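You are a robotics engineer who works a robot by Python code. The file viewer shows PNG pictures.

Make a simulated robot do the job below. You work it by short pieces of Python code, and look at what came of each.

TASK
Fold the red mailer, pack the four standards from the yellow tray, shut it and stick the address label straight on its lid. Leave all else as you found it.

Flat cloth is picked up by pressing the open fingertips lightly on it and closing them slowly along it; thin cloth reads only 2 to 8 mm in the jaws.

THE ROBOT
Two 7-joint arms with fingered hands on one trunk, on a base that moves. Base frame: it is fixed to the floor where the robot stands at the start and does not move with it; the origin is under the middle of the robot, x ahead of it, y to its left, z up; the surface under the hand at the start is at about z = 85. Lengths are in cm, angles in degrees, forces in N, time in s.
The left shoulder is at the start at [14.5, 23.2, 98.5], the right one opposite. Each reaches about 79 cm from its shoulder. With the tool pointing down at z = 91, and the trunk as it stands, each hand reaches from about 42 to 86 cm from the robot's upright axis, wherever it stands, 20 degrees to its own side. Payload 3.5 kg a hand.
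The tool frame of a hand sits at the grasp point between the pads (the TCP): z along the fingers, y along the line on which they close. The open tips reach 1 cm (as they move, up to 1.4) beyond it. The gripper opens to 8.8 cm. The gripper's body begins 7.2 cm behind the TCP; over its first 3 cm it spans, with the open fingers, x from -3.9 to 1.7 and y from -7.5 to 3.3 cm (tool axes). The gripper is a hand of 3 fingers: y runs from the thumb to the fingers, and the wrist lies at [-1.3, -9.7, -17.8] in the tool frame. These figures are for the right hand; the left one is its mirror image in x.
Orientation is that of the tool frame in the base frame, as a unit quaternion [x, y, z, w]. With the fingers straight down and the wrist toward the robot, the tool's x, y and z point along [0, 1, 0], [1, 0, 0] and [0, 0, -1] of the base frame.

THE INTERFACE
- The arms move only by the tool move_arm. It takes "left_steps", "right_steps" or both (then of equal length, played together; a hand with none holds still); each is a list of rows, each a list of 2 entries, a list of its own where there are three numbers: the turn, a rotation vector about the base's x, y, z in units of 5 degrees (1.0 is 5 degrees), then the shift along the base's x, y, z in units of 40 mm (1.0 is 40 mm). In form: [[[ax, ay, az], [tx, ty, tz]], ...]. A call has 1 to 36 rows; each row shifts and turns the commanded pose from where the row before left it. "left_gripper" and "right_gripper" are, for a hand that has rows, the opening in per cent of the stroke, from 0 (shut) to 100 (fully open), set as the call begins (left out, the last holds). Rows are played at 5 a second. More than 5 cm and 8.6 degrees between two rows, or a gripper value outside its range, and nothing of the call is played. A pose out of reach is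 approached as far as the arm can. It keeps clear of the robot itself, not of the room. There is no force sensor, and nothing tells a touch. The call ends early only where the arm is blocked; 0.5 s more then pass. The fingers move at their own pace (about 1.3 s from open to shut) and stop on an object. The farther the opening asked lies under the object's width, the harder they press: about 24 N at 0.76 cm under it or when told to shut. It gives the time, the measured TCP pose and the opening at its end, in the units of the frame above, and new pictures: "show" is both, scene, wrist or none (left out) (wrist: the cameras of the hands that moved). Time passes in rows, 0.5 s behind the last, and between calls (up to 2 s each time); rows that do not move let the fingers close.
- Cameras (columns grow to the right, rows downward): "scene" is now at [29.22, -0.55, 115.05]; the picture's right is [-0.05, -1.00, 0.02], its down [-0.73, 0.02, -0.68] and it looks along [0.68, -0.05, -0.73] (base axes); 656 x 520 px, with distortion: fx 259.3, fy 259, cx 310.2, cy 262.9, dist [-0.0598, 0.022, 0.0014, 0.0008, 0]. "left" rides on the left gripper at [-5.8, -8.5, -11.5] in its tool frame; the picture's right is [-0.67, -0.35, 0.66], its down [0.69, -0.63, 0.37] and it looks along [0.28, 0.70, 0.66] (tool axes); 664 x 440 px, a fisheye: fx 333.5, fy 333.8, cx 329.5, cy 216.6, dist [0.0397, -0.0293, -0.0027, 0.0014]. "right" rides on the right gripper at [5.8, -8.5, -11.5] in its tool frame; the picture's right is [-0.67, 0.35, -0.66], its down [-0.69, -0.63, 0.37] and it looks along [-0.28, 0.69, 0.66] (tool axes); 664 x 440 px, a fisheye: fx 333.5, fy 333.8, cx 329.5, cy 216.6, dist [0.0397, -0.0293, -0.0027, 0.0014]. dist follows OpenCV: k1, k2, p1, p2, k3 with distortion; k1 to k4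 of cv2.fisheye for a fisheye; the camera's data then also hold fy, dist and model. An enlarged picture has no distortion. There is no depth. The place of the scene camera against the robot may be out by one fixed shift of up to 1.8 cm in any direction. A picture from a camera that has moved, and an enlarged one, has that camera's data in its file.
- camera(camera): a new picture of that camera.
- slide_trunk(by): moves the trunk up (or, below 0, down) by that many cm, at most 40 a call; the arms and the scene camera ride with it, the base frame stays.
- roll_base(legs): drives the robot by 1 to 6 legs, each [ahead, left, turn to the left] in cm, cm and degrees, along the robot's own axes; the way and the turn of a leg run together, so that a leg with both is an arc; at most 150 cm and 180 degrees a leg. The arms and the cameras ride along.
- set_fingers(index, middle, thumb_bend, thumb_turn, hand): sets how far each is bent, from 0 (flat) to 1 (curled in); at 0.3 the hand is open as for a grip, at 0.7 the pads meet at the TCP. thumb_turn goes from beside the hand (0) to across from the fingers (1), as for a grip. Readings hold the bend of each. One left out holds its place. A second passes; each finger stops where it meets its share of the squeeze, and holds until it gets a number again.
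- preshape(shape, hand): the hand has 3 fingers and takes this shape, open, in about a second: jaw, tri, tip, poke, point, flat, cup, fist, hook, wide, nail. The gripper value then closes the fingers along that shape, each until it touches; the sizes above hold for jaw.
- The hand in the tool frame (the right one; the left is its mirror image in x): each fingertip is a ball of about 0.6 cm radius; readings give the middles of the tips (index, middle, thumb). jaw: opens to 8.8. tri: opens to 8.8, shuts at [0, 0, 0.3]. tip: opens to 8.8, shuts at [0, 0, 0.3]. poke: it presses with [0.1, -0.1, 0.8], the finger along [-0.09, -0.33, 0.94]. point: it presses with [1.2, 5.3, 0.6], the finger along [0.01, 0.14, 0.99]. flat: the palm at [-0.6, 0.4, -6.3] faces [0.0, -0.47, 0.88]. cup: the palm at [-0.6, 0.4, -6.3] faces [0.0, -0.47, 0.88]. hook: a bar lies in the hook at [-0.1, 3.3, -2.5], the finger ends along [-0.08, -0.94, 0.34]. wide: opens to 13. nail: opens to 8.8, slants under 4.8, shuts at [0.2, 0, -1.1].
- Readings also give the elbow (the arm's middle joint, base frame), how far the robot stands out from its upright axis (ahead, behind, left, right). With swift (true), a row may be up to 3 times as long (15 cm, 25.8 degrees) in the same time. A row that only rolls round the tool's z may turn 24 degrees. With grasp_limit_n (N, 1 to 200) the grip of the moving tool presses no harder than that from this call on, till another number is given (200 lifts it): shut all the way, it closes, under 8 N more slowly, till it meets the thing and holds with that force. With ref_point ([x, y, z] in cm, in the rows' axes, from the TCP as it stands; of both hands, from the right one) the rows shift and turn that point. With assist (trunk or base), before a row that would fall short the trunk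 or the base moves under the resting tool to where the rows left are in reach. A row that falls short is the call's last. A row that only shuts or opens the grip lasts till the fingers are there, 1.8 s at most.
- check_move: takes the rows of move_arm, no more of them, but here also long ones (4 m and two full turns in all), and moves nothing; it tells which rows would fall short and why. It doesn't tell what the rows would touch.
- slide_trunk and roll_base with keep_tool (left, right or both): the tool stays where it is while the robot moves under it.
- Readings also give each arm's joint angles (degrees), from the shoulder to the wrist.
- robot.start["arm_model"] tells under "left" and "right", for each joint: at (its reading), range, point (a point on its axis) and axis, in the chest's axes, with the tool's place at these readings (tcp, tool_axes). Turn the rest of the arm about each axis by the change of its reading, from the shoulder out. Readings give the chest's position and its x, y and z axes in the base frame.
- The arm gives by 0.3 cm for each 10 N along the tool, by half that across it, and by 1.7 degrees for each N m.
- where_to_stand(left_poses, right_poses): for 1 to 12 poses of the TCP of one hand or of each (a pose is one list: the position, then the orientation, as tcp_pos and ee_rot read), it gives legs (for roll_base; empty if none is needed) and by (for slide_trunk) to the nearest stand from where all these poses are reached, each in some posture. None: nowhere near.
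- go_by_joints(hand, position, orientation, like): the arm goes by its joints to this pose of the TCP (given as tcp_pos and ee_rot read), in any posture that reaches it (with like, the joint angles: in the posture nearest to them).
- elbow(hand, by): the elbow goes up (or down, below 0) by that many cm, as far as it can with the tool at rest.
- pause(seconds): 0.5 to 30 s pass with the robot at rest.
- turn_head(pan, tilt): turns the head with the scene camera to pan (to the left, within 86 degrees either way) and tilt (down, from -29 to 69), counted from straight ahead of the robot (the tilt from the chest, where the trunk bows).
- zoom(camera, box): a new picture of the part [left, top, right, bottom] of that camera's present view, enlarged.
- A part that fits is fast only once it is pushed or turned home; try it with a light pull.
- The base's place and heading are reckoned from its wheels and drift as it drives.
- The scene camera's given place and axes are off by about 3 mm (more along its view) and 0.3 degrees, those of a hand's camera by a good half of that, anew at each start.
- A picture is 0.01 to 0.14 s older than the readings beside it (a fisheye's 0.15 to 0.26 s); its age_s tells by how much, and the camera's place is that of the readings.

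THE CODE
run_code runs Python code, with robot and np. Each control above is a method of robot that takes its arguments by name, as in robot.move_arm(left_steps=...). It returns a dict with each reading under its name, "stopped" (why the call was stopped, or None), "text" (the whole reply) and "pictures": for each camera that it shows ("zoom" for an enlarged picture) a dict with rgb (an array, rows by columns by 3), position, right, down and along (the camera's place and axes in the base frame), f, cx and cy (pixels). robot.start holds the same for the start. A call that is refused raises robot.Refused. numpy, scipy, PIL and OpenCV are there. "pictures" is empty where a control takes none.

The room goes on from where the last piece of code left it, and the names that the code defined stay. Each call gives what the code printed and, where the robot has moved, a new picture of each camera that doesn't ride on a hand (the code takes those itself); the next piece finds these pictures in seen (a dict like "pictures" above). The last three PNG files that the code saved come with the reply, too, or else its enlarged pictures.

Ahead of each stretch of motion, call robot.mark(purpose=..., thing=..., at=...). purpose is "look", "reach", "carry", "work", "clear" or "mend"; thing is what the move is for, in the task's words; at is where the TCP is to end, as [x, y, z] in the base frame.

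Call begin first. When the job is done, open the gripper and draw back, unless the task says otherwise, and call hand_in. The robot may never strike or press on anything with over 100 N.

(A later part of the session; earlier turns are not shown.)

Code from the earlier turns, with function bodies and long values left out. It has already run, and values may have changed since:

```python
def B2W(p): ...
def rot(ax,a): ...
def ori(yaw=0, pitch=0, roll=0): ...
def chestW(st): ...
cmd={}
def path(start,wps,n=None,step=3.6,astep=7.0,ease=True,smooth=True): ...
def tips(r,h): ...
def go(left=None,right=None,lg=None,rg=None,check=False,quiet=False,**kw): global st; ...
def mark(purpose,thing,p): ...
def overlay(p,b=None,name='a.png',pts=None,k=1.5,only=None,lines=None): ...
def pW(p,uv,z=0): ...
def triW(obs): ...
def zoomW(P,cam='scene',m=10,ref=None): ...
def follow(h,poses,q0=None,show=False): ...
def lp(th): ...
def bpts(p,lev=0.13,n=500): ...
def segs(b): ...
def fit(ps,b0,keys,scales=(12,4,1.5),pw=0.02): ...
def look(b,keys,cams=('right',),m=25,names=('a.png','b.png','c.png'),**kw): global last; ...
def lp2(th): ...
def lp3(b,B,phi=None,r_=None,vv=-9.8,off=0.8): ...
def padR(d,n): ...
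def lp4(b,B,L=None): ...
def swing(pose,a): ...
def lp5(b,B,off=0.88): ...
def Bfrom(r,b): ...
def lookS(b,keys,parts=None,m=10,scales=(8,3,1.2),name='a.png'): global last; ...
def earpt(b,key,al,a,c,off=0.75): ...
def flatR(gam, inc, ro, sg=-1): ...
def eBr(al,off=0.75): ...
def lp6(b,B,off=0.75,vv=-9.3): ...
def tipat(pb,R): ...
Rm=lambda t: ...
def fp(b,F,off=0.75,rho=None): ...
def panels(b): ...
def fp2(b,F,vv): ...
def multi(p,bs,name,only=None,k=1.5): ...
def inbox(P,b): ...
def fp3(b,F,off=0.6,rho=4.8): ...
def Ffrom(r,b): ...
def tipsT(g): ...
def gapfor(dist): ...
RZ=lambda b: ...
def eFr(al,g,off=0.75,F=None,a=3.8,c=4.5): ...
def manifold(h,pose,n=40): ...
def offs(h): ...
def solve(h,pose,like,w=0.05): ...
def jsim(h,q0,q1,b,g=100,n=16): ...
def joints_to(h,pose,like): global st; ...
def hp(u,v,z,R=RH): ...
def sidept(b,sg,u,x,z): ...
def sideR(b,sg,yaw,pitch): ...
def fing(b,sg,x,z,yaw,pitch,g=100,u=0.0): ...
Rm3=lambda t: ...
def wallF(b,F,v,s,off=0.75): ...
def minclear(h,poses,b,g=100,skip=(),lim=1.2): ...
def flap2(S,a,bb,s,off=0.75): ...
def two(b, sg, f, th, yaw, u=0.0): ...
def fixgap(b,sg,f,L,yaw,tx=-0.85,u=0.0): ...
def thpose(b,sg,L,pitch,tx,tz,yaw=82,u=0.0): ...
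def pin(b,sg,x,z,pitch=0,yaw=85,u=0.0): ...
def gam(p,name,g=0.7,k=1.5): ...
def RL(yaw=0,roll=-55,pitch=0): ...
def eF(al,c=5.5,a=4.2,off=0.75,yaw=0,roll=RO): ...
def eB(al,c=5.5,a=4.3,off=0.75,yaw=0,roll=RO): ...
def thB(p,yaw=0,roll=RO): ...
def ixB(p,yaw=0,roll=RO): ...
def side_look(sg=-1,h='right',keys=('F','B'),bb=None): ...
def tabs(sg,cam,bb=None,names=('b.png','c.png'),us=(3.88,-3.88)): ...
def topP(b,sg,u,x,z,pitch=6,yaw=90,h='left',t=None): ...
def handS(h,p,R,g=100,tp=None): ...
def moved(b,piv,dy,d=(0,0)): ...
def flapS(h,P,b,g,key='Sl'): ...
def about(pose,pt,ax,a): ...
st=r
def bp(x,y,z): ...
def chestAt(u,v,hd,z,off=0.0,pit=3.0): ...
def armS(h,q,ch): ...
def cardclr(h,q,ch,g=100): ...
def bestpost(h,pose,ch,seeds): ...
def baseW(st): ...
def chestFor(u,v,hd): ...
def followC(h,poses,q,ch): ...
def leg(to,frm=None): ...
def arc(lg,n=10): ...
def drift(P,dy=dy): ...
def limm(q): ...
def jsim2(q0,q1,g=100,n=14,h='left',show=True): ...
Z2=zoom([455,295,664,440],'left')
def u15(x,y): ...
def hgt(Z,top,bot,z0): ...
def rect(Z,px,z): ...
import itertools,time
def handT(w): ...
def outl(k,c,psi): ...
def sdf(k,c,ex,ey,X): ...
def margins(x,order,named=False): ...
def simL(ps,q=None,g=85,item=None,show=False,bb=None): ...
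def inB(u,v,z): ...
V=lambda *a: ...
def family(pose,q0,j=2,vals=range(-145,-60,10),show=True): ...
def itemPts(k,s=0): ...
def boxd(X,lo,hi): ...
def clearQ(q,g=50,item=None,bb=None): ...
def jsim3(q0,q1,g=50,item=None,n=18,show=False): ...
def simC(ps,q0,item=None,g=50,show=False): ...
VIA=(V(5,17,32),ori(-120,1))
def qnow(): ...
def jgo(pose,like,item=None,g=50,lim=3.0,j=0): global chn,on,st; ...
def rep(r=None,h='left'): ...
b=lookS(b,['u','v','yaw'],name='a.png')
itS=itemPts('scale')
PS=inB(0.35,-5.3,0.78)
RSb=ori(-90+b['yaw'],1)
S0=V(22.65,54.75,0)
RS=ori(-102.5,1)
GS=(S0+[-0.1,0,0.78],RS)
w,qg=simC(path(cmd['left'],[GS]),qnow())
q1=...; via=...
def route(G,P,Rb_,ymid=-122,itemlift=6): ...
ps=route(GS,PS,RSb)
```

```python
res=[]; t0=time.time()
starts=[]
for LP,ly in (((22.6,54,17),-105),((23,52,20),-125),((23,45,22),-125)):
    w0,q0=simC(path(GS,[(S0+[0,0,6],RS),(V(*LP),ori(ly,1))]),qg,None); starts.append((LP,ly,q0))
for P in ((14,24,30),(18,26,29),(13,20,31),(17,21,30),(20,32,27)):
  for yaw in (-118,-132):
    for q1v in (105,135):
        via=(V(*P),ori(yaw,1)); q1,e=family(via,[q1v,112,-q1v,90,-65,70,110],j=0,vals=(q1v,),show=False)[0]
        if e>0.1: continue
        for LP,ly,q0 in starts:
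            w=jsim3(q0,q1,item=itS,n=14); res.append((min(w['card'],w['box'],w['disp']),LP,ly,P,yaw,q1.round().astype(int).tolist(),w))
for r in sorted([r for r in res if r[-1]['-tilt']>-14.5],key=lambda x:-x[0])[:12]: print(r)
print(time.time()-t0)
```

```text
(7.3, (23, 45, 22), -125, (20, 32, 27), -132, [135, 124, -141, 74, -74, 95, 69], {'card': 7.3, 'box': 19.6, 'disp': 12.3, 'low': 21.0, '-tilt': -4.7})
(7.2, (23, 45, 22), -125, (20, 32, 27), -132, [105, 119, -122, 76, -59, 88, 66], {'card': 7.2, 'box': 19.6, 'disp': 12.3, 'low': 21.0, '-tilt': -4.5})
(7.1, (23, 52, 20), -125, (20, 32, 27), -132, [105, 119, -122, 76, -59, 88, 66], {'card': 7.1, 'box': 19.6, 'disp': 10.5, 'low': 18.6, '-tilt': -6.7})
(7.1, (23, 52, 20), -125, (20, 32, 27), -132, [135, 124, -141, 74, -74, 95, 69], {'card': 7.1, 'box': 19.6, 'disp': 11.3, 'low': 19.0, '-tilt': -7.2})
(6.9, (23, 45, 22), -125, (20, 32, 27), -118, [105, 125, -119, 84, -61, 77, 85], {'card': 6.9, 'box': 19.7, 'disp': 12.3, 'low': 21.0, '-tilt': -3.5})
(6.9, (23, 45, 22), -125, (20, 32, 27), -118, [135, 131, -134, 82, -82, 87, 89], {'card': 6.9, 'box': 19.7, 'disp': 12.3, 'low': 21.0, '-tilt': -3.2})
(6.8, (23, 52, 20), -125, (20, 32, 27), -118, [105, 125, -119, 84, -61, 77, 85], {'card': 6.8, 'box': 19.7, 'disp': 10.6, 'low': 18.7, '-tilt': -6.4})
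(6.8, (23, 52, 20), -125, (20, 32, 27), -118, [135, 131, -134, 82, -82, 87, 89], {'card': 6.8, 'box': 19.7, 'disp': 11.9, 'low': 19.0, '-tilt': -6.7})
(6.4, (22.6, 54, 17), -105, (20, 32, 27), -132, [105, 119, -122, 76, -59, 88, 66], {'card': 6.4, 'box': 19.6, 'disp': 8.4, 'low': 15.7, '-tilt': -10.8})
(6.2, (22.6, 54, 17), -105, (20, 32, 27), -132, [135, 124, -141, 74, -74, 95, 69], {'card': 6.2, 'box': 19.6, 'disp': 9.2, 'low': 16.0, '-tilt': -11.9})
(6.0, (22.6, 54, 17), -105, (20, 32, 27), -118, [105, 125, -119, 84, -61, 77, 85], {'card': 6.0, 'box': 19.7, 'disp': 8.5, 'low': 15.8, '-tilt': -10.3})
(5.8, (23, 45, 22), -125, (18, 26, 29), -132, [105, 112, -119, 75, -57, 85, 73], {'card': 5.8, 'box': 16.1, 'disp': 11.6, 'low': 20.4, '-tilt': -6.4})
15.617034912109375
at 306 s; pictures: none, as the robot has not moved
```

```python
V2=(V(20,31,27),ori(-128,1))
def route2(start,P,Rb_,top=10):
    return path(start,[(V(13,22,31),ori(-124,1)),(V(3,15.5,32),ori(-122,1)),(V(-5,10,29),ori(-120,1)),(V(-6.5,(P[1]+7)/2,19),ori(-112,1)),(P*[1,1,0]+[-1.0,0.4,top+0.8],Rb_),(P+[0,0,4],Rb_),(P+[0,0,1.0],Rb_)],step=3.8)+[(P+[0,0,0.3],Rb_),(P,Rb_)]
for q1v in (110,125):
    q1,e=family(V2,[q1v,122,-135,76,-68,90,72],j=0,vals=(q1v,),show=False)[0]; print(q1.round()); print(simC(route2(V2,PS,RSb),q1,itS,show=(q1v==125)))
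go(left=path(cmd['left'],[(GS[0]+[0,0,3],RS),GS],step=3.6),lg=62,quiet=True); rep(); print(tips(st,'left'))
go(left=[GS],lg=20,grasp_limit_n=12,quiet=True); rep(); print(tips(st,'left'))
Z=zoomW([[16,51,0],[29,51,0],[16,59,0],[29,57,0]],cam='left',m=8); gam(Z,'a.png',0.7,1.3)
```

```text
[ 110.  119. -125.   77.  -60.   85.   72.]
({'dq': 14, 'card': 5.8, 'box': 1.7, 'disp': 18.0, 'low': -0.3, '-e': -0.0}, array([  78.08,   39.53, -129.99,   44.65,  -29.55,   10.53,  160.5 ]))
[ 125.  121. -136.   76.  -67.   88.   74.]
0 [19. 29. 28.] [ 126.  120. -135.   78.  -66.   86.   78.] {'card': 6.5, 'box': 18.0, 'disp': 18.0, 'low': 26.8, '-e': -0.0}
1 [17. 27. 29.] [ 127.  118. -134.   81.  -66.   82.   85.] {'card': 5.8, 'box': 16.1, 'disp': 19.5, 'low': 28.3, '-e': -0.0}
2 [15. 24. 30.] [ 128.  115. -134.   84.  -65.   78.   93.] {'card': 6.1, 'box': 13.8, 'disp': 20.6, 'low': 29.4, '-e': -0.0}
3 [12. 22. 31.] [ 129.  113. -133.   88.  -64.   73.  101.] {'card': 6.5, 'box': 10.9, 'disp': 21.3, 'low': 30.1, '-e': -0.0}
4 [10. 19. 32.] [ 129.  110. -133.   92.  -64.   68.  109.] {'card': 7.9, 'box': 8.2, 'disp': 22.0, 'low': 30.5, '-e': -0.0}
5 [ 6. 18. 32.] [ 129.  107. -133.   96.  -64.   63.  117.] {'card': 10.4, 'box': 6.1, 'disp': 22.9, 'low': 30.8, '-e': -0.0}
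6 [ 3. 16. 32.] [ 129.  103. -133.   99.  -63.   57.  125.] {'card': 13.4, 'box': 4.4, 'disp': 24.1, 'low': 31.0, '-e': -0.0}
7 [-0. 14. 32.] [ 128.   98. -133.  102.  -63.   50.  133.] {'card': 16.0, 'box': 3.0, 'disp': 25.4, 'low': 30.5, '-e': -0.0}
8 [-4. 12. 30.] [ 126.   93. -133.  104.  -62.   43.  142.] {'card': 18.6, 'box': 3.1, 'disp': 26.3, 'low': 29.2, '-e': -0.0}
9 [-5. 10. 29.] [ 123.   87. -132.  103.  -60.   37.  146.] {'card': 19.5, 'box': 3.5, 'disp': 26.9, 'low': 27.7, '-e': -0.0}
10 [-6.  7. 26.] [ 118.   81. -131.   99.  -58.   31.  150.] {'card': 18.8, 'box': 4.1, 'disp': 27.0, 'low': 25.4, '-e': -0.0}
11 [-6.  4. 24.] [ 112.   75. -129.   94.  -56.   26.  152.] {'card': 17.8, 'box': 4.5, 'disp': 27.3, 'low': 22.5, '-e': -0.0}
12 [-6.  2. 20.] [ 106.   70. -127.   89.  -53.   23.  154.] {'card': 16.8, 'box': 4.7, 'disp': 27.8, 'low': 19.4, '-e': -0.0}
13 [-6. -0. 18.] [ 103.   64. -128.   83.  -52.   19.  159.] {'card': 16.3, 'box': 4.6, 'disp': 28.2, 'low': 16.9, '-e': -0.0}
14 [-6. -2. 16.] [ 102.   58. -132.   77.  -50.   15.  167.] {'card': 16.2, 'box': 3.7, 'disp': 28.1, 'low': 14.7, '-e': -0.0}
15 [-4. -4. 13.] [ 100.   52. -137.   70.  -41.   12.  170.] {'card': 16.2, 'box': 2.6, 'disp': 27.2, 'low': 12.4, '-e': -0.0}
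16 [-3. -5. 11.] [  99.   46. -145.   65.  -28.    8.  170.] {'card': 16.1, 'box': 1.7, 'disp': 26.0, 'low': 9.8, '-e': -0.0}
17 [-2. -5.  7.] [  91.   44. -140.   59.  -28.    8.  167.] {'card': 13.7, 'disp': 23.5, 'low': 6.3, '-e': -0.0}
18 [-2. -5.  4.] [  84.   42. -135.   51.  -29.    9.  164.] {'card': 11.3, 'disp': 21.0, 'low': 2.6, '-e': -0.0}
19 [-2. -5.  2.] [  80.   40. -132.   47.  -29.   10.  162.] {'card': 10.3, 'disp': 19.8, 'low': 0.7, '-e': -0.0}
20 [-2. -5.  1.] [  79.   40. -131.   45.  -29.   10.  161.] {'card': 9.9, 'disp': 19.3, 'low': 0.0, '-e': -0.0}
21 [-2. -5.  1.] [  78.   40. -130.   45.  -30.   11.  160.] {'card': 9.7, 'disp': 19.1, 'low': -0.3, '-e': -0.0}
({'dq': 14, 'card': 5.8, 'box': 1.7, 'disp': 18.0, 'low': -0.3, '-e': -0.0}, array([  78.08,   39.53, -129.99,   44.65,  -29.55,   10.53,  160.5 ]))
   left [22.65 54.76  0.88] err [0.1  0.01 0.1 ] gap 5.52 q [  14.   97. -114.   69.   36.   73.    6.] elb [10. 57. 42.] t 307.5 None
[[21.45 51.6   0.6 ]
 [22.81 51.38  0.68]
 [23.4  58.11  0.6 ]]
   left [22.63 54.77  0.89] err [0.08 0.02 0.11] gap 3.47 q [  14.   97. -114.   69.   36.   73.    6.] elb [10. 57. 42.] t 308.8 None
[[21.71 52.75  0.62]
 [23.13 52.32  0.46]
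 [23.29 57.38  0.56]]
at 309 s; pictures: scene, a.png
```

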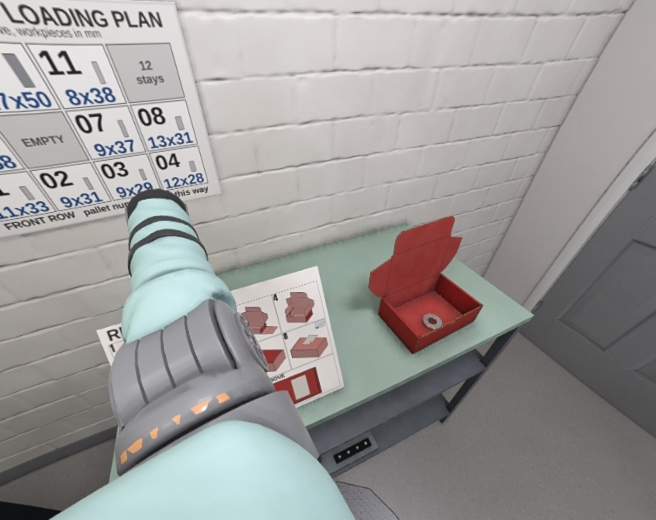

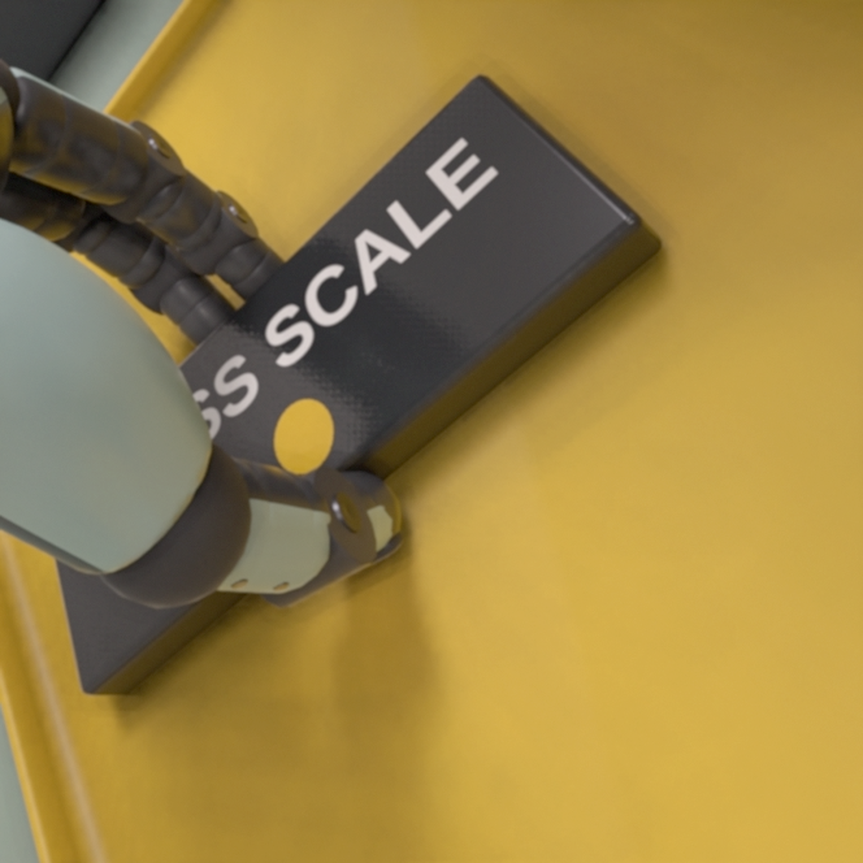

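```python
mark('carry','glass scale standard',PS)
go(left=path(cmd['left'],[(S0+[-0.1,0,4],RS),(V(22.6,54,17),ori(-108,1))],step=3.0),quiet=True); rep()
assert 3.2<st['left_finger_gap']<4.1
Zs=zoomW([cmd['left'][0]+d for d in ([-7,-3,-.5],[7,-5,-.5],[-7,4,-.5],[7,2,-.5])],cam='left',m=8); gam(Zs,'b.png',0.7,1.0)
chn=chestW(st); on=offs('left')
jgo(V2,[125,121,-136,76,-67,88,74],itS,lim=4)
ps=route2(V2,PS,RSb); w,qe=simC(ps,qnow(),itS); print(w,qe.round()); go(left=ps,check=True)
```

```text
left [22.68 53.94 16.97] err [ 0.08 -0.06 -0.03] gap 3.41 q [  22.  124. -109.   83.   11.   77.   18.] elb [ 6. 60. 55.] t 310.7 None
plan [ 125.  122. -135.   77.  -67.   88.   74.] 0.0 {'card': 6.4, 'box': 19.0, 'disp': 8.3, 'low': 15.7, '-tilt': -11.0}
   left [19.95 30.93 27.02] err [-0.05 -0.07  0.02] gap 3.41 q [ 117.  121. -129.   77.  -63.   86.   73.] elb [ 9. 60. 48.] t 313.5 None
{'dq': 13, 'card': 5.8, 'box': 1.7, 'disp': 18.0, 'low': -0.3, '-e': -0.0} [  79.   40. -131.   46.  -29.   10.  162.]
22 rows: every row is in reach
left fingertips at the last pose, as now bent (base frame): [[44.3, -10.4, 86.0], [45.6, -10.9, 86.1], [46.5, -6.0, 86.0]]
at 314 s; pictures: scene, b.png
```

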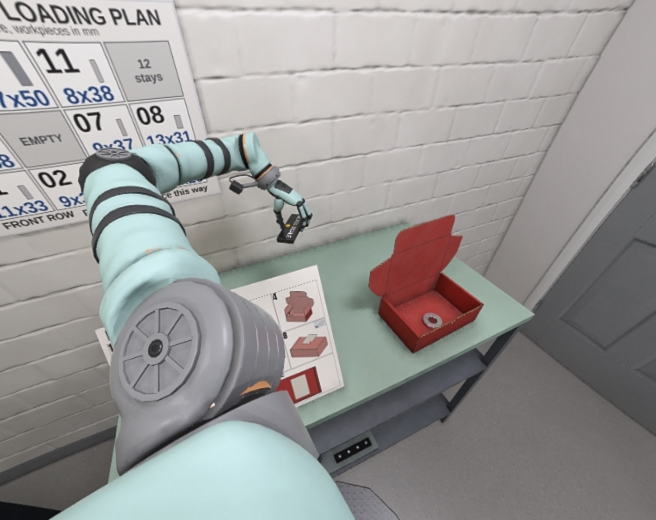

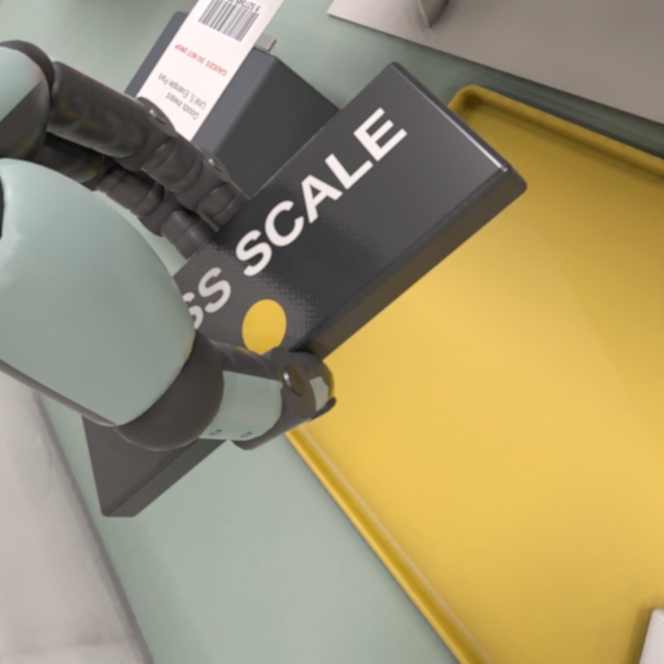

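```python
pz=V(22.68,53.94,16.97); Rz=ori(-108,1)
Q=np.array([pW(Zs,q,16.93) for q in [(395,61),(509,170),(103,515)]]); QT=(Q-pz)@Rz; print(QT,(QT[0]+QT[2])/2,np.degrees(np.arctan2(*(QT[2]-QT[1])[[1,0]])))
cT=(QT[0]+QT[2])/2; dyaw=np.degrees(np.arctan2(*(QT[2]-QT[1])[[1,0]]))
RSb=ori(-90+b['yaw']+np.clip(dyaw,-4,4),1); PS=inB(0.3,-5.35,0.80)-(RSb@cT)*[1,1,0]; print(PS)
HS_=(PS*[1,1,0]+[-0.3,0.2,9.5],RSb)
ps=path(V2,[(V(13,22,31),ori(-124,1)),(V(3,15.5,32),ori(-122,1)),(V(-5,10,29),ori(-120,1)),(V(-6.5,0.8,19),ori(-112,1)),(PS*[1,1,0]+[-1.2,0.6,12],ori(-93,1)),HS_],step=3.8)
w,qe=simC(ps,qnow(),itS); print(w,qe.round()); assert w['box']>1.0 and w['card']>5
go(left=ps,quiet=True); rep()
b=lookS(b,['u','v','yaw'],name='a.png')
pl=robot.camera(camera='left')['pictures']['left']; overlay(pl,b,'b.png')
```

```text
[[-6.37  2.    0.07]
 [-6.33 -2.17  0.  ]
 [ 6.46 -2.19  0.  ]] [ 0.05 -0.09  0.04] -0.09184892721182261
[-2.3  -5.47  0.8 ]
{'dq': 12, 'card': 5.8, 'box': 1.1, 'disp': 18.0, 'low': 8.5, '-e': -0.0} [  96.   46. -142.   62.  -30.    9.  170.]
   left [-2.63 -5.29  9.48] err [-0.03 -0.01 -0.02] gap 3.52 q [  96.   46. -142.   63.  -34.    8.  174.] elb [-4. 27. 46.] t 318.2 None
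fit {'u': -2.68, 'v': -0.06, 'yaw': 1.57} med px 1.43
at 318 s; pictures: scene, a.png, b.png
```

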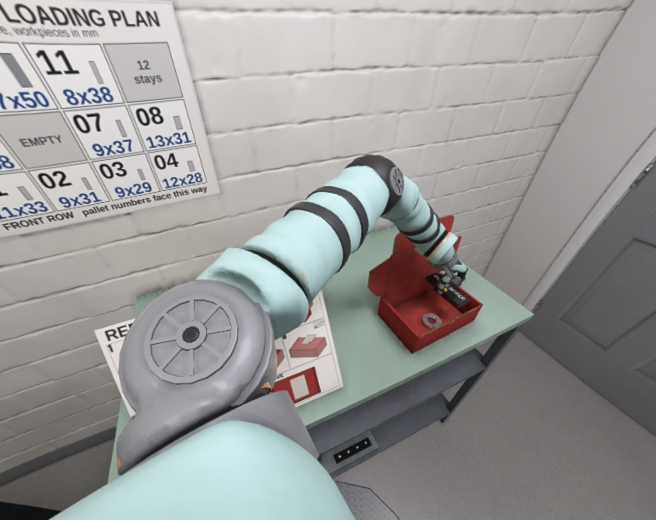

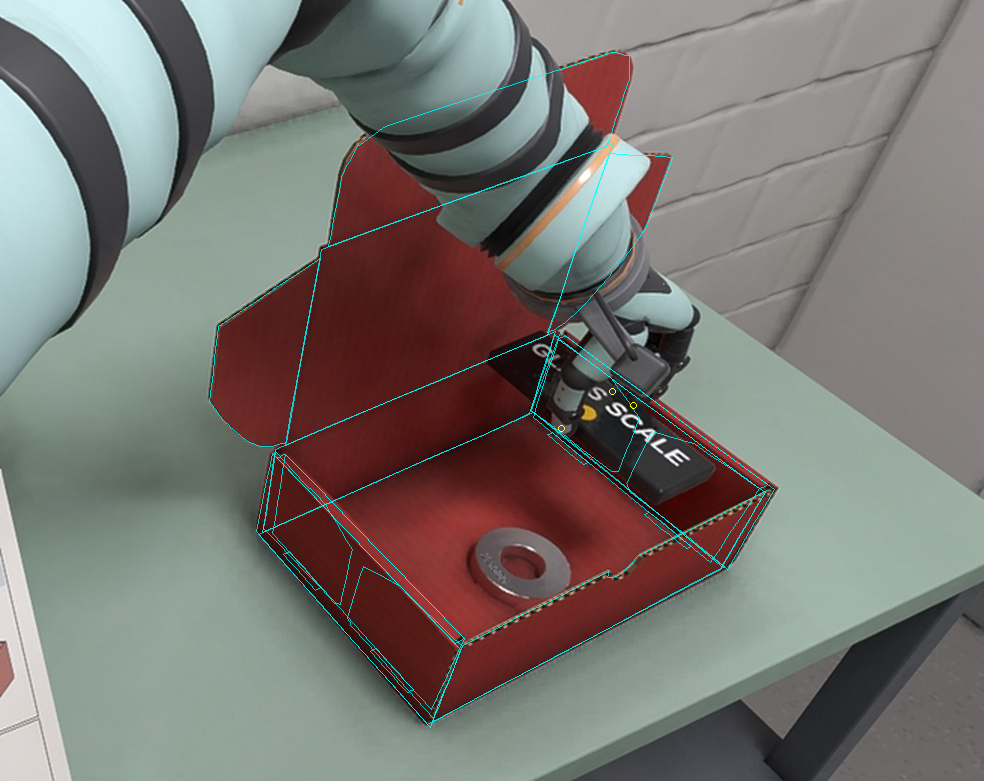

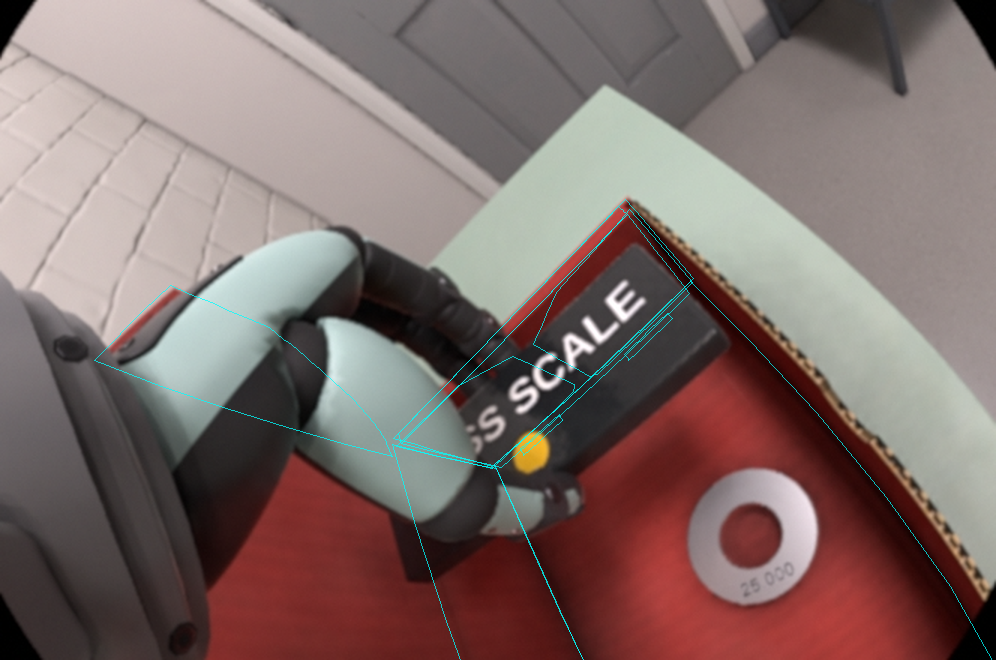

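```python
def toB(P): return (np.array(P,float)-[b['u'],b['v'],0])@rot('z',b['yaw'])
rc=toB(pW(pl,u15(752,536),1.0)); print('ring in box',rc, 'edge', toB(pW(pl,u15(688,530),1.0)),toB(pW(pl,u15(818,536),1.0)))
vS=min(-5.35,rc[1]-2.65-2.1-0.6); print(vS)
PS=inB(0.25,max(vS,-5.7),0.80)-(RSb@cT)*[1,1,0]
ps=path(cmd['left'],[(PS+[-0.1,0,5],RSb),(PS+[0,0,1.0],RSb)],step=2.8)+[(PS+[0,0,0.3],RSb),(PS,RSb)]
go(left=ps,check=True)
go(left=ps,quiet=True); rep(); print(tips(st,'left'))
pl=robot.camera(camera='left')['pictures']['left']; gam(pl,'a.png',0.7,1.5)
```

```text
ring in box [-2.46  0.11  1.  ] edge [-0.47 -1.69  1.  ] [-4.47  1.74  1.  ]
-5.35
6 rows: every row is in reach
left fingertips at the last pose, as now bent (base frame): [[44.1, -10.5, 86.1], [45.4, -11.0, 86.1], [46.4, -6.2, 86.1]]
   left [-2.32 -5.42  0.82] err [0.02 0.07 0.02] gap 3.52 q [  79.   40. -132.   46.  -26.   10.  159.] elb [-5. 27. 37.] t 319.8 None
[[-2.82 -7.62  0.63]
 [-1.38 -7.57  0.53]
 [-2.33 -2.71  0.49]]
at 320 s; pictures: scene, a.png
```

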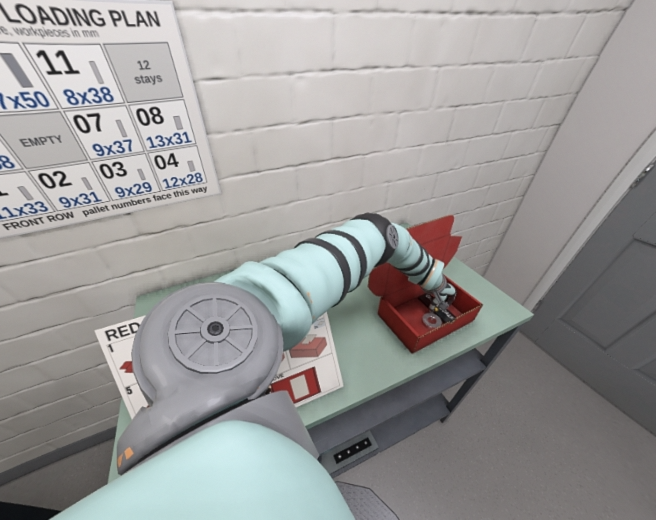

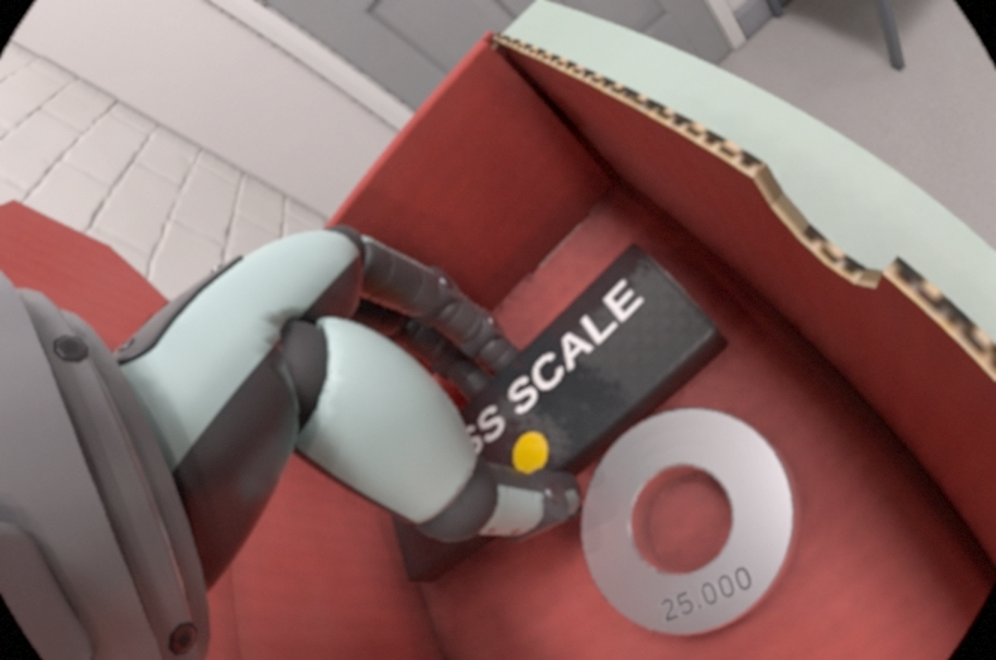

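```python
chn=chestW(st); on=offs('left')
def backpath(P,Rb_,end):
    return path((P,Rb_),[(P+[-0.2,0,7],Rb_),(P*[1,1,0]+[-2.5,1.2,13],ori(-100,1)),(V(-6.5,(P[1]+11)/2,21),ori(-114,1)),(V(-4,11,29),ori(-121,1))]+end,step=4.2)
R0=V(17.5,70.8,0); RR=ori(-178.7,1); GR=(R0+[0,1.3,0.80],RR)
for end in ([VIA],[(V(3,15.5,32),ori(-122,1)),(V(14,22,31),ori(-128,1))]):
    up=backpath(PS,RSb,end); w,qv=simC(up,qnow(),None,g=52); print(len(up),w,qv.round())
    for q1 in (0,15,30):
        q2,e=family((GR[0]*[1,1,0]+[0,0,11],RR),[q1,115,-95,65,-30,95,-30],j=0,vals=(q1,),show=False)[0]
        print('   ',q2.round(),round(e,2),jsim3(qv,q2,g=70), simC(path((GR[0]*[1,1,0]+[0,0,11],RR),[GR]),q2,g=70))
```

```text
13 {'dq': 9, 'card': 11.4, 'disp': 20.9, 'low': 2.0, '-e': -0.0, 'box': 2.0} [ 142.  106. -145.   99.  -66.   59.  124.]
    [  -0.  109. -109.   70.  -19.   92.  -52.] 0.0 {'card': 3.8, 'box': 4.8, 'disp': -0.2, 'low': 6.1, '-tilt': -13.2} ({'dq': 6, 'card': 5.1, 'disp': 28.4, 'low': -0.1, '-e': -0.0}, array([  -1.96,   91.26, -108.59,   55.71,  -12.63,   89.27,  -49.79]))
    [  15.  108. -125.   70.  -19.   93.  -53.] 0.0 {'card': 3.8, 'box': 4.9, 'disp': -0.0, 'low': 6.2, '-tilt': -13.3} ({'dq': 6, 'card': 4.9, 'disp': 27.8, 'low': -0.1, '-e': -0.0}, array([   7.12,   89.64, -123.92,   55.38,   -6.02,   90.75,  -54.07]))
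    [  30.  108. -142.   69.  -18.   93.  -54.] 0.0 {'card': 3.7, 'box': 4.9, 'disp': 0.1, 'low': 6.3, '-tilt': -13.6} ({'dq': 7, 'card': 4.5, 'disp': 26.9, 'low': -0.1, '-e': -0.0}, array([  14.41,   87.14, -138.02,   54.99,    0.82,   92.95,  -58.63]))
16 {'dq': 11, 'card': 11.3, 'disp': 20.9, 'low': 2.0, '-e': -0.0, 'box': 2.0} [ 138.  110. -145.   81.  -61.   78.   90.]
    [  -0.  109. -109.   70.  -19.   92.  -52.] 0.0 {'card': 6.9, 'box': 11.4, 'disp': 3.1, 'low': 7.9, '-tilt': -6.2} ({'dq': 6, 'card': 5.1, 'disp': 28.4, 'low': -0.1, '-e': -0.0}, array([  -1.96,   91.26, -108.59,   55.71,  -12.63,   89.27,  -49.79]))
    [  15.  108. -125.   70.  -19.   93.  -53.] 0.0 {'card': 6.8, 'box': 11.4, 'disp': 3.1, 'low': 7.9, '-tilt': -6.2} ({'dq': 6, 'card': 4.9, 'disp': 27.8, 'low': -0.1, '-e': -0.0}, array([   7.12,   89.64, -123.92,   55.38,   -6.02,   90.75,  -54.07]))
    [  30.  108. -142.   69.  -18.   93.  -54.] 0.0 {'card': 6.7, 'box': 11.4, 'disp': 3.1, 'low': 7.9, '-tilt': -6.4} ({'dq': 7, 'card': 4.5, 'disp': 26.9, 'low': -0.1, '-e': -0.0}, array([  14.41,   87.14, -138.02,   54.99,    0.82,   92.95,  -58.63]))
at 320 s; pictures: none, as the robot has not moved
```

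```python
END=[(V(3,15.5,32),ori(-122,1)),(V(14,22,31),ori(-128,1))]
up=backpath(PS,RSb,END); go(left=up,check=True)
mark('clear','glass scale standard',END[-1][0])
go(left=[cmd['left']],lg=52,quiet=True); rep()
assert st['left_finger_gap']>4.2
go(left=up,quiet=True); rep(); chn=chestW(st); on=offs('left')
b=lookS(b,['u','v','yaw'],name='a.png')
mark('reach','roughness standard',GR[0])
jgo((GR[0]*[1,1,0]+[0,0,13],RR),[0,111,-108,70,-19,92,-52],g=70,lim=3.0)
P_a3=robot.camera(camera='left')['pictures']['left']; gam(P_a3,'b.png',0.8,1.5)
Z7=zoomW([[13,65,0],[22,65,0],[13,77,0],[22,77,0]],cam='left',m=5,ref=P_a3); gam(Z7,'c.png',0.7,1.5)
```

```text
16 rows: every row is in reach
left fingertips at the last pose, as now bent (base frame): [[68.9, 9.7, 116.3], [69.6, 8.5, 116.3], [73.5, 11.6, 116.3]]
   left [-2.32 -5.44  0.83] err [0.01 0.05 0.03] gap 4.65 q [  79.   40. -132.   46.  -26.   10.  159.] elb [-5. 27. 37.] t 320.9 None
   left [14.14 22.2  30.87] err [ 0.14  0.2  -0.13] gap 4.56 q [ 117.  111. -124.   83.  -60.   77.   91.] elb [ 9. 55. 51.] t 324.6 None
fit {'u': -2.7, 'v': -0.04, 'yaw': 1.42} med px 1.01
plan [  -0.  112. -109.   72.  -21.   93.  -52.] 0.0 {'card': 6.8, 'box': 11.6, 'disp': 4.0, 'low': 9.2, '-tilt': -6.1}
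   left [17.55 72.21 12.99] err [ 0.05  0.11 -0.01] gap 4.56 q [  40.  112. -148.   70.  -24.   93.  -52.] elb [ 9. 59. 49.] t 328.3 None
at 328 s; pictures: scene, a.png, b.png, c.png
```

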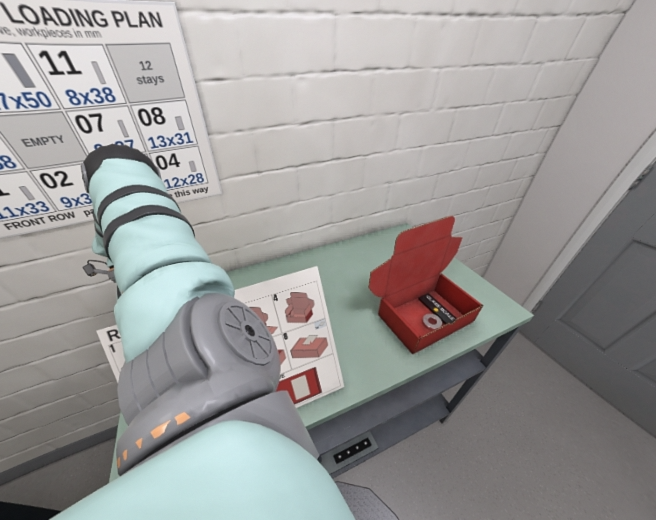

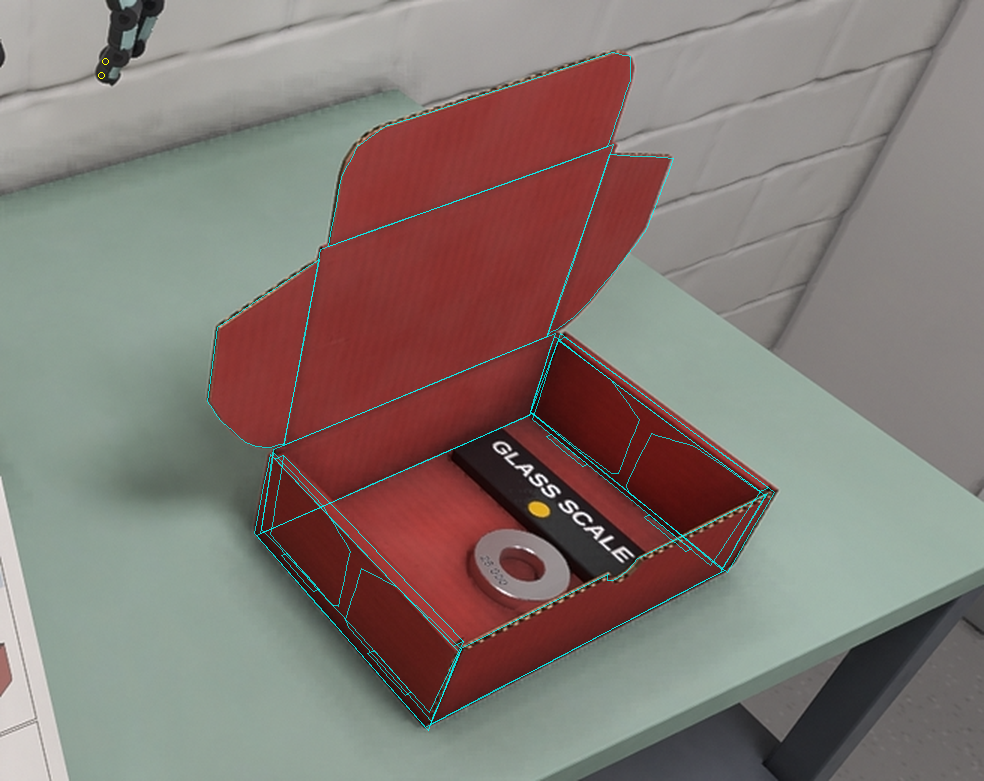

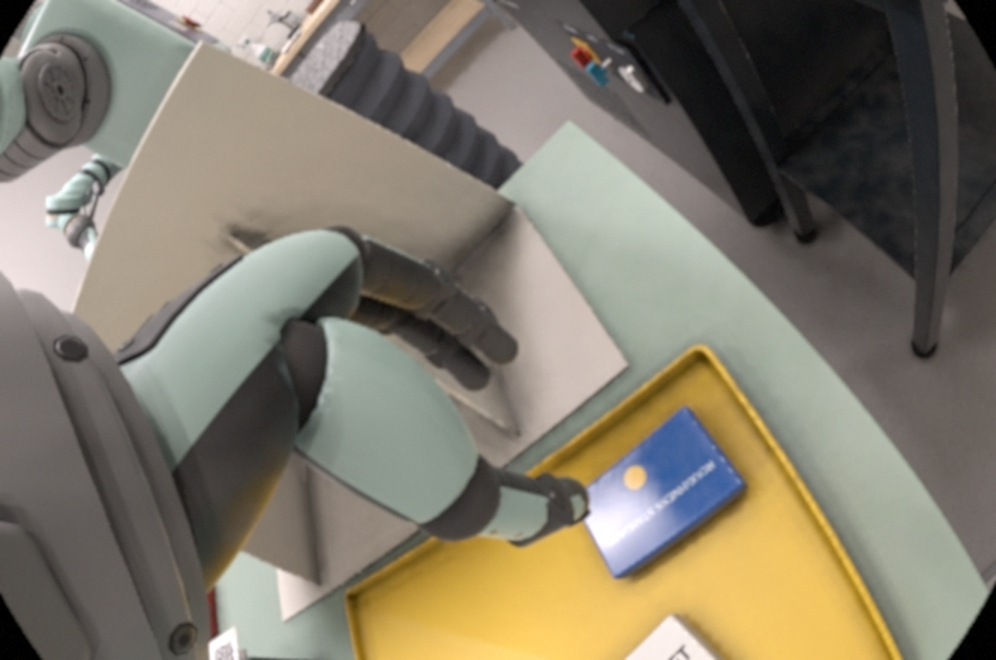

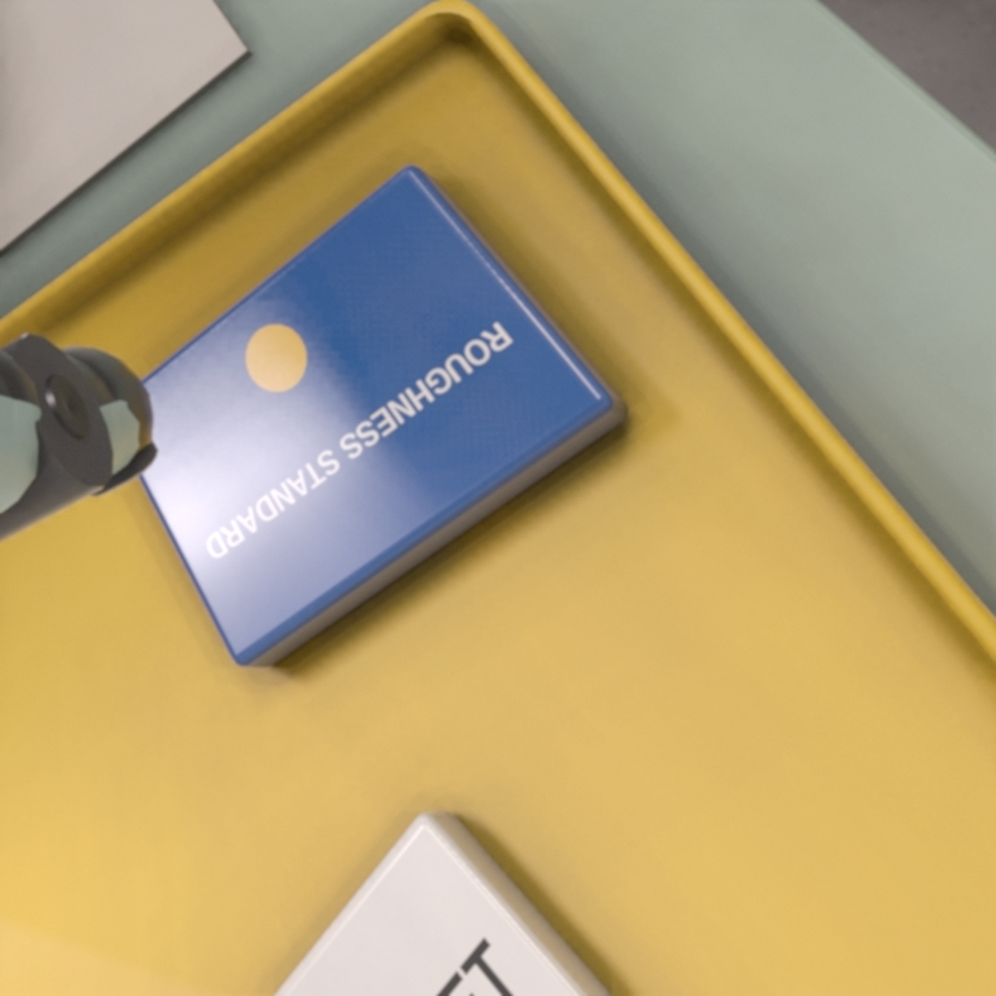

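```python
print('dot',triW([(Z2,u15(519,147)),(Z7,u15(277,358))]), [triW([(Z2,u15(*a_)),(Z7,u15(*b_))]) for a_,b_ in (((728,206),(411,163)),((651,337),(617,402)),((353,159),(239,666)))])
for z in (0.85,1.1):
    Q=np.array([pW(Z7,u15(*q),z) for q in [(411,163),(617,402),(239,666)]]); print(z,Q[:,:2].round(2).tolist(), ((Q[0]+Q[2])/2).round(2), np.linalg.norm(Q[1]-Q[0]).round(2),np.linalg.norm(Q[1]-Q[2]).round(2), np.degrees(np.arctan2(*(Q[1]-Q[2])[[1,0]])).round(1))
print('h',hgt(Z7,(239,666),(280,668),-.15),hgt(Z7,(617,402),(628,414),-.15))
print('rim',[pW(Z7,u15(*q),0.7).round(2) for q in [(0,322),(0,345),(300,85),(440,0)]])
print('dot target corner',pW(Z7,u15(424,812),1.0), triW([(Z2,u15(366,247)),(Z7,u15(424,812))]))
print(simC(path(cmd['left'],[GR]),qnow(),g=75,show=True))
```

```text
dot (array([16.34, 70.49,  0.8 ]), [0.06, 0.06]) [(array([14.91, 74.72,  0.73]), [0.06, 0.06]), (array([20.05, 74.89,  0.59]), [0.07, 0.07]), (array([20.23, 66.87,  0.72]), [0.07, 0.07])]
0.85 [[15.01, 74.7], [20.16, 74.89], [20.32, 66.9]] [17.67 70.8   0.85] 5.16 7.99 91.1
1.1 [[15.13, 74.74], [20.23, 74.92], [20.38, 67.01]] [17.76 70.88  1.1 ] 5.1 7.91 91.1
h (np.float64(1.35), np.float64(0.02), array([20.46, 67.14, -0.15])) (np.float64(0.6), np.float64(0.09), array([20.15, 74.77, -0.15]))
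rim [array([12.  , 65.29,  0.7 ]), array([12.44, 65.05,  0.7 ]), array([12.2 , 73.91,  0.7 ]), array([12.71, 77.08,  0.7 ])]
dot target corner [23.39 68.69  1.  ] (array([23.22, 68.56,  0.52]), [0.13, 0.13])
0 [17. 72. 11.] [  34.  108. -145.   69.  -19.   92.  -53.] {'card': 9.0, 'box': 42.1, 'disp': 31.8, 'low': 10.6, '-e': -0.0}
1 [17. 72.  8.] [  28.  101. -145.   66.  -10.   92.  -56.] {'card': 9.7, 'disp': 30.7, 'low': 7.6, '-e': -0.0}
2 [17. 72.  5.] [  23.   95. -143.   63.   -4.   92.  -58.] {'card': 7.7, 'disp': 29.6, 'low': 4.5, '-e': -0.0}
3 [17. 72.  2.] [  18.   89. -141.   58.    0.   92.  -59.] {'card': 5.6, 'disp': 27.6, 'low': 1.5, '-e': -0.0}
4 [17. 72.  1.] [  16.   86. -140.   55.    2.   93.  -59.] {'card': 4.4, 'disp': 26.7, 'low': -0.1, '-e': -0.0}
({'dq': 8, 'card': 4.4, 'box': 42.1, 'disp': 26.7, 'low': -0.1, '-e': -0.0}, array([  15.7 ,   86.24, -140.38,   54.94,    2.32,   92.82,  -58.88]))
at 328 s; pictures: none, as the robot has not moved
```

```python
RR=ori(-178.8,1); GR=(V(17.6,72.1,0.76),RR)
go(left=path(cmd['left'],[(GR[0]+[0,0,3],RR),GR],step=3.0),lg=75,quiet=True); rep(); print(tips(st,'left'))
assert B2W(st['left_elbow'])[2]>35
go(left=[GR],lg=30,grasp_limit_n=12,quiet=True); rep(); print(tips(st,'left'))
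Z=zoomW([[14,66,0],[22,66,0],[14,76,0],[22,76,0]],cam='left',m=8); gam(Z,'a.png',0.7,1.3)
chn=chestW(st); on=offs('left'); itR=itemPts('rough',-1.3)
w0,q0=simC(path(GR,[(GR[0]+[0.3,0,5],RR),(V(20,69,16),ori(-170,1))]),qnow(),itR); print(w0,q0.round())
q1,e=family(V2,[120,121,-132,76,-65,88,74],j=0,vals=(120,),show=False)[0]; print(jsim3(q0,q1,item=itR))
PR=inB(1.3,5.75,0.76); RRb=ori(-86.5+b['yaw'],1)
ps=path(V2,[(V(13,22,31),ori(-124,1)),(V(3,15.5,32),ori(-122,1)),(V(-5,10,28),ori(-120,1)),(V(-6.5,6.5,19),ori(-112,1)),(PR*[1,1,0]+[-1.8,0,11],ori(-90,1)),(PR+[-0.3,0,5],RRb),(PR,RRb)],step=3.8)
print(simC(ps,q1,itR,show=True)); print(minclear('left',ps,b,66,skip=('base',),lim=1.5))
```

```text
left [17.65 72.32  0.83] err [0.05 0.22 0.07] gap 6.67 q [  10.   88. -130.   54.   -2.   92.  -56.] elb [10. 58. 37.] t 329.9 None
[[13.7  72.79  0.58]
 [13.78 71.32  0.53]
 [21.69 72.34  0.49]]
   left [17.72 72.11  0.8 ] err [0.12 0.01 0.04] gap 4.58 q [  10.   88. -130.   55.   -2.   91.  -56.] elb [10. 58. 37.] t 331.2 None
[[15.   72.48  0.48]
 [15.02 71.14  0.5 ]
 [20.87 72.18  0.44]]
{'dq': 6, 'card': 5.8, 'disp': 25.3, 'low': 1.3, '-e': -0.0, 'box': 42.2} [  23.  113. -126.   66.  -25.  104.  -46.]
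{'card': 9.4, 'box': 19.0, 'disp': 7.1, 'low': 13.3, '-tilt': -5.2}
0 [19. 29. 28.] [ 121.  119. -132.   78.  -64.   84.   77.] {'card': 9.1, 'box': 18.0, 'disp': 18.0, 'low': 26.8, '-e': -0.0}
1 [17. 27. 29.] [ 122.  117. -131.   81.  -64.   81.   85.] {'card': 8.9, 'box': 15.9, 'disp': 19.5, 'low': 28.3, '-e': -0.0}
2 [15. 24. 30.] [ 123.  115. -130.   85.  -64.   77.   94.] {'card': 9.1, 'box': 13.7, 'disp': 20.6, 'low': 29.4, '-e': -0.0}
3 [12. 21. 31.] [ 124.  112. -129.   88.  -63.   72.  101.] {'card': 8.9, 'box': 10.8, 'disp': 21.3, 'low': 30.1, '-e': -0.0}
4 [ 9. 19. 32.] [ 124.  110. -129.   92.  -63.   67.  109.] {'card': 9.5, 'box': 8.1, 'disp': 22.0, 'low': 30.5, '-e': -0.0}
5 [ 6. 17. 32.] [ 125.  107. -129.   97.  -64.   62.  118.] {'card': 11.1, 'box': 5.8, 'disp': 23.0, 'low': 30.8, '-e': -0.0}
6 [ 3. 15. 32.] [ 125.  103. -128.  100.  -64.   57.  126.] {'card': 13.4, 'box': 4.0, 'disp': 24.2, 'low': 31.0, '-e': -0.0}
7 [-0. 13. 31.] [ 124.   98. -128.  102.  -64.   50.  135.] {'card': 16.2, 'box': 3.3, 'disp': 25.1, 'low': 30.3, '-e': -0.0}
8 [-3. 11. 30.] [ 122.   92. -129.  104.  -63.   42.  143.] {'card': 18.5, 'box': 3.2, 'disp': 25.7, 'low': 28.6, '-e': -0.0}
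9 [-5. 10. 28.] [ 119.   87. -129.  104.  -63.   35.  149.] {'card': 18.4, 'box': 4.0, 'disp': 25.7, 'low': 26.6, '-e': -0.0}
10 [-6.  8. 24.] [ 115.   82. -131.  102.  -63.   27.  157.] {'card': 16.8, 'box': 4.8, 'disp': 24.7, 'low': 23.3, '-e': -0.0}
11 [-6.  7. 20.] [ 112.   76. -134.  101.  -63.   18.  165.] {'card': 15.1, 'box': 5.2, 'disp': 23.6, 'low': 19.4, '-e': -0.0}
12 [-6.  6. 18.] [ 114.   68. -145.  100.  -53.    5.  170.] {'card': 14.2, 'box': 5.0, 'disp': 22.4, 'low': 16.5, '-e': -0.0}
13 [-5.  6. 15.] [ 110.   66. -145.   96.  -47.    2.  170.] {'card': 12.8, 'box': 3.9, 'disp': 21.0, 'low': 13.9, '-e': -1.0}
14 [-4.  6. 13.] [ 107.   64. -145.   98.   23.  -10.  112.] {'card': 11.6, 'box': 3.1, 'disp': 19.5, 'low': 11.8, '-e': -0.1}
15 [-3.  6. 10.] [ 101.   63. -141.   95.   25.  -15.  116.] {'card': 9.9, 'box': 2.1, 'disp': 18.3, 'low': 8.9, '-e': -0.0}
16 [-2.  6.  6.] [  93.   62. -136.   91.   23.  -18.  119.] {'card': 7.7, 'disp': 16.8, 'low': 5.3, '-e': -0.0}
17 [-2.  6.  3.] [  85.   61. -131.   86.   19.  -19.  121.] {'card': 5.6, 'disp': 14.2, 'low': 1.6, '-e': -0.0}
18 [-2.  6.  1.] [  81.   59. -128.   83.   17.  -19.  122.] {'card': 4.6, 'disp': 13.1, 'low': -0.3, '-e': -0.0}
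({'dq': 70, 'card': 4.6, 'box': 2.1, 'disp': 13.1, 'low': -0.3, '-e': -1.0}, array([  81.13,   59.24, -128.23,   83.37,   16.75,  -18.72,  121.6 ]))
{'th/eBl': (1.19, 17), 'thtip/eBl': (1.11, 17), 'thtip/Sl': (1.46, 16), 'th/al': (0.89, 16), 'thtip/al': (1.01, 16), 'th/bl': (0.89, 16), 'thtip/bl': (0.81, 16), 'wrist/Wl': (1.29, 18), 'idx/table': (0.77, 18), 'idxtip/table': (0.35, 18), 'mid/table': (0.73, 18), 'midtip/table': (0.3, 18), 'th/table': (0.96, 18), 'thtip/table': (0.3, 18)}
at 331 s; pictures: scene, a.png
```

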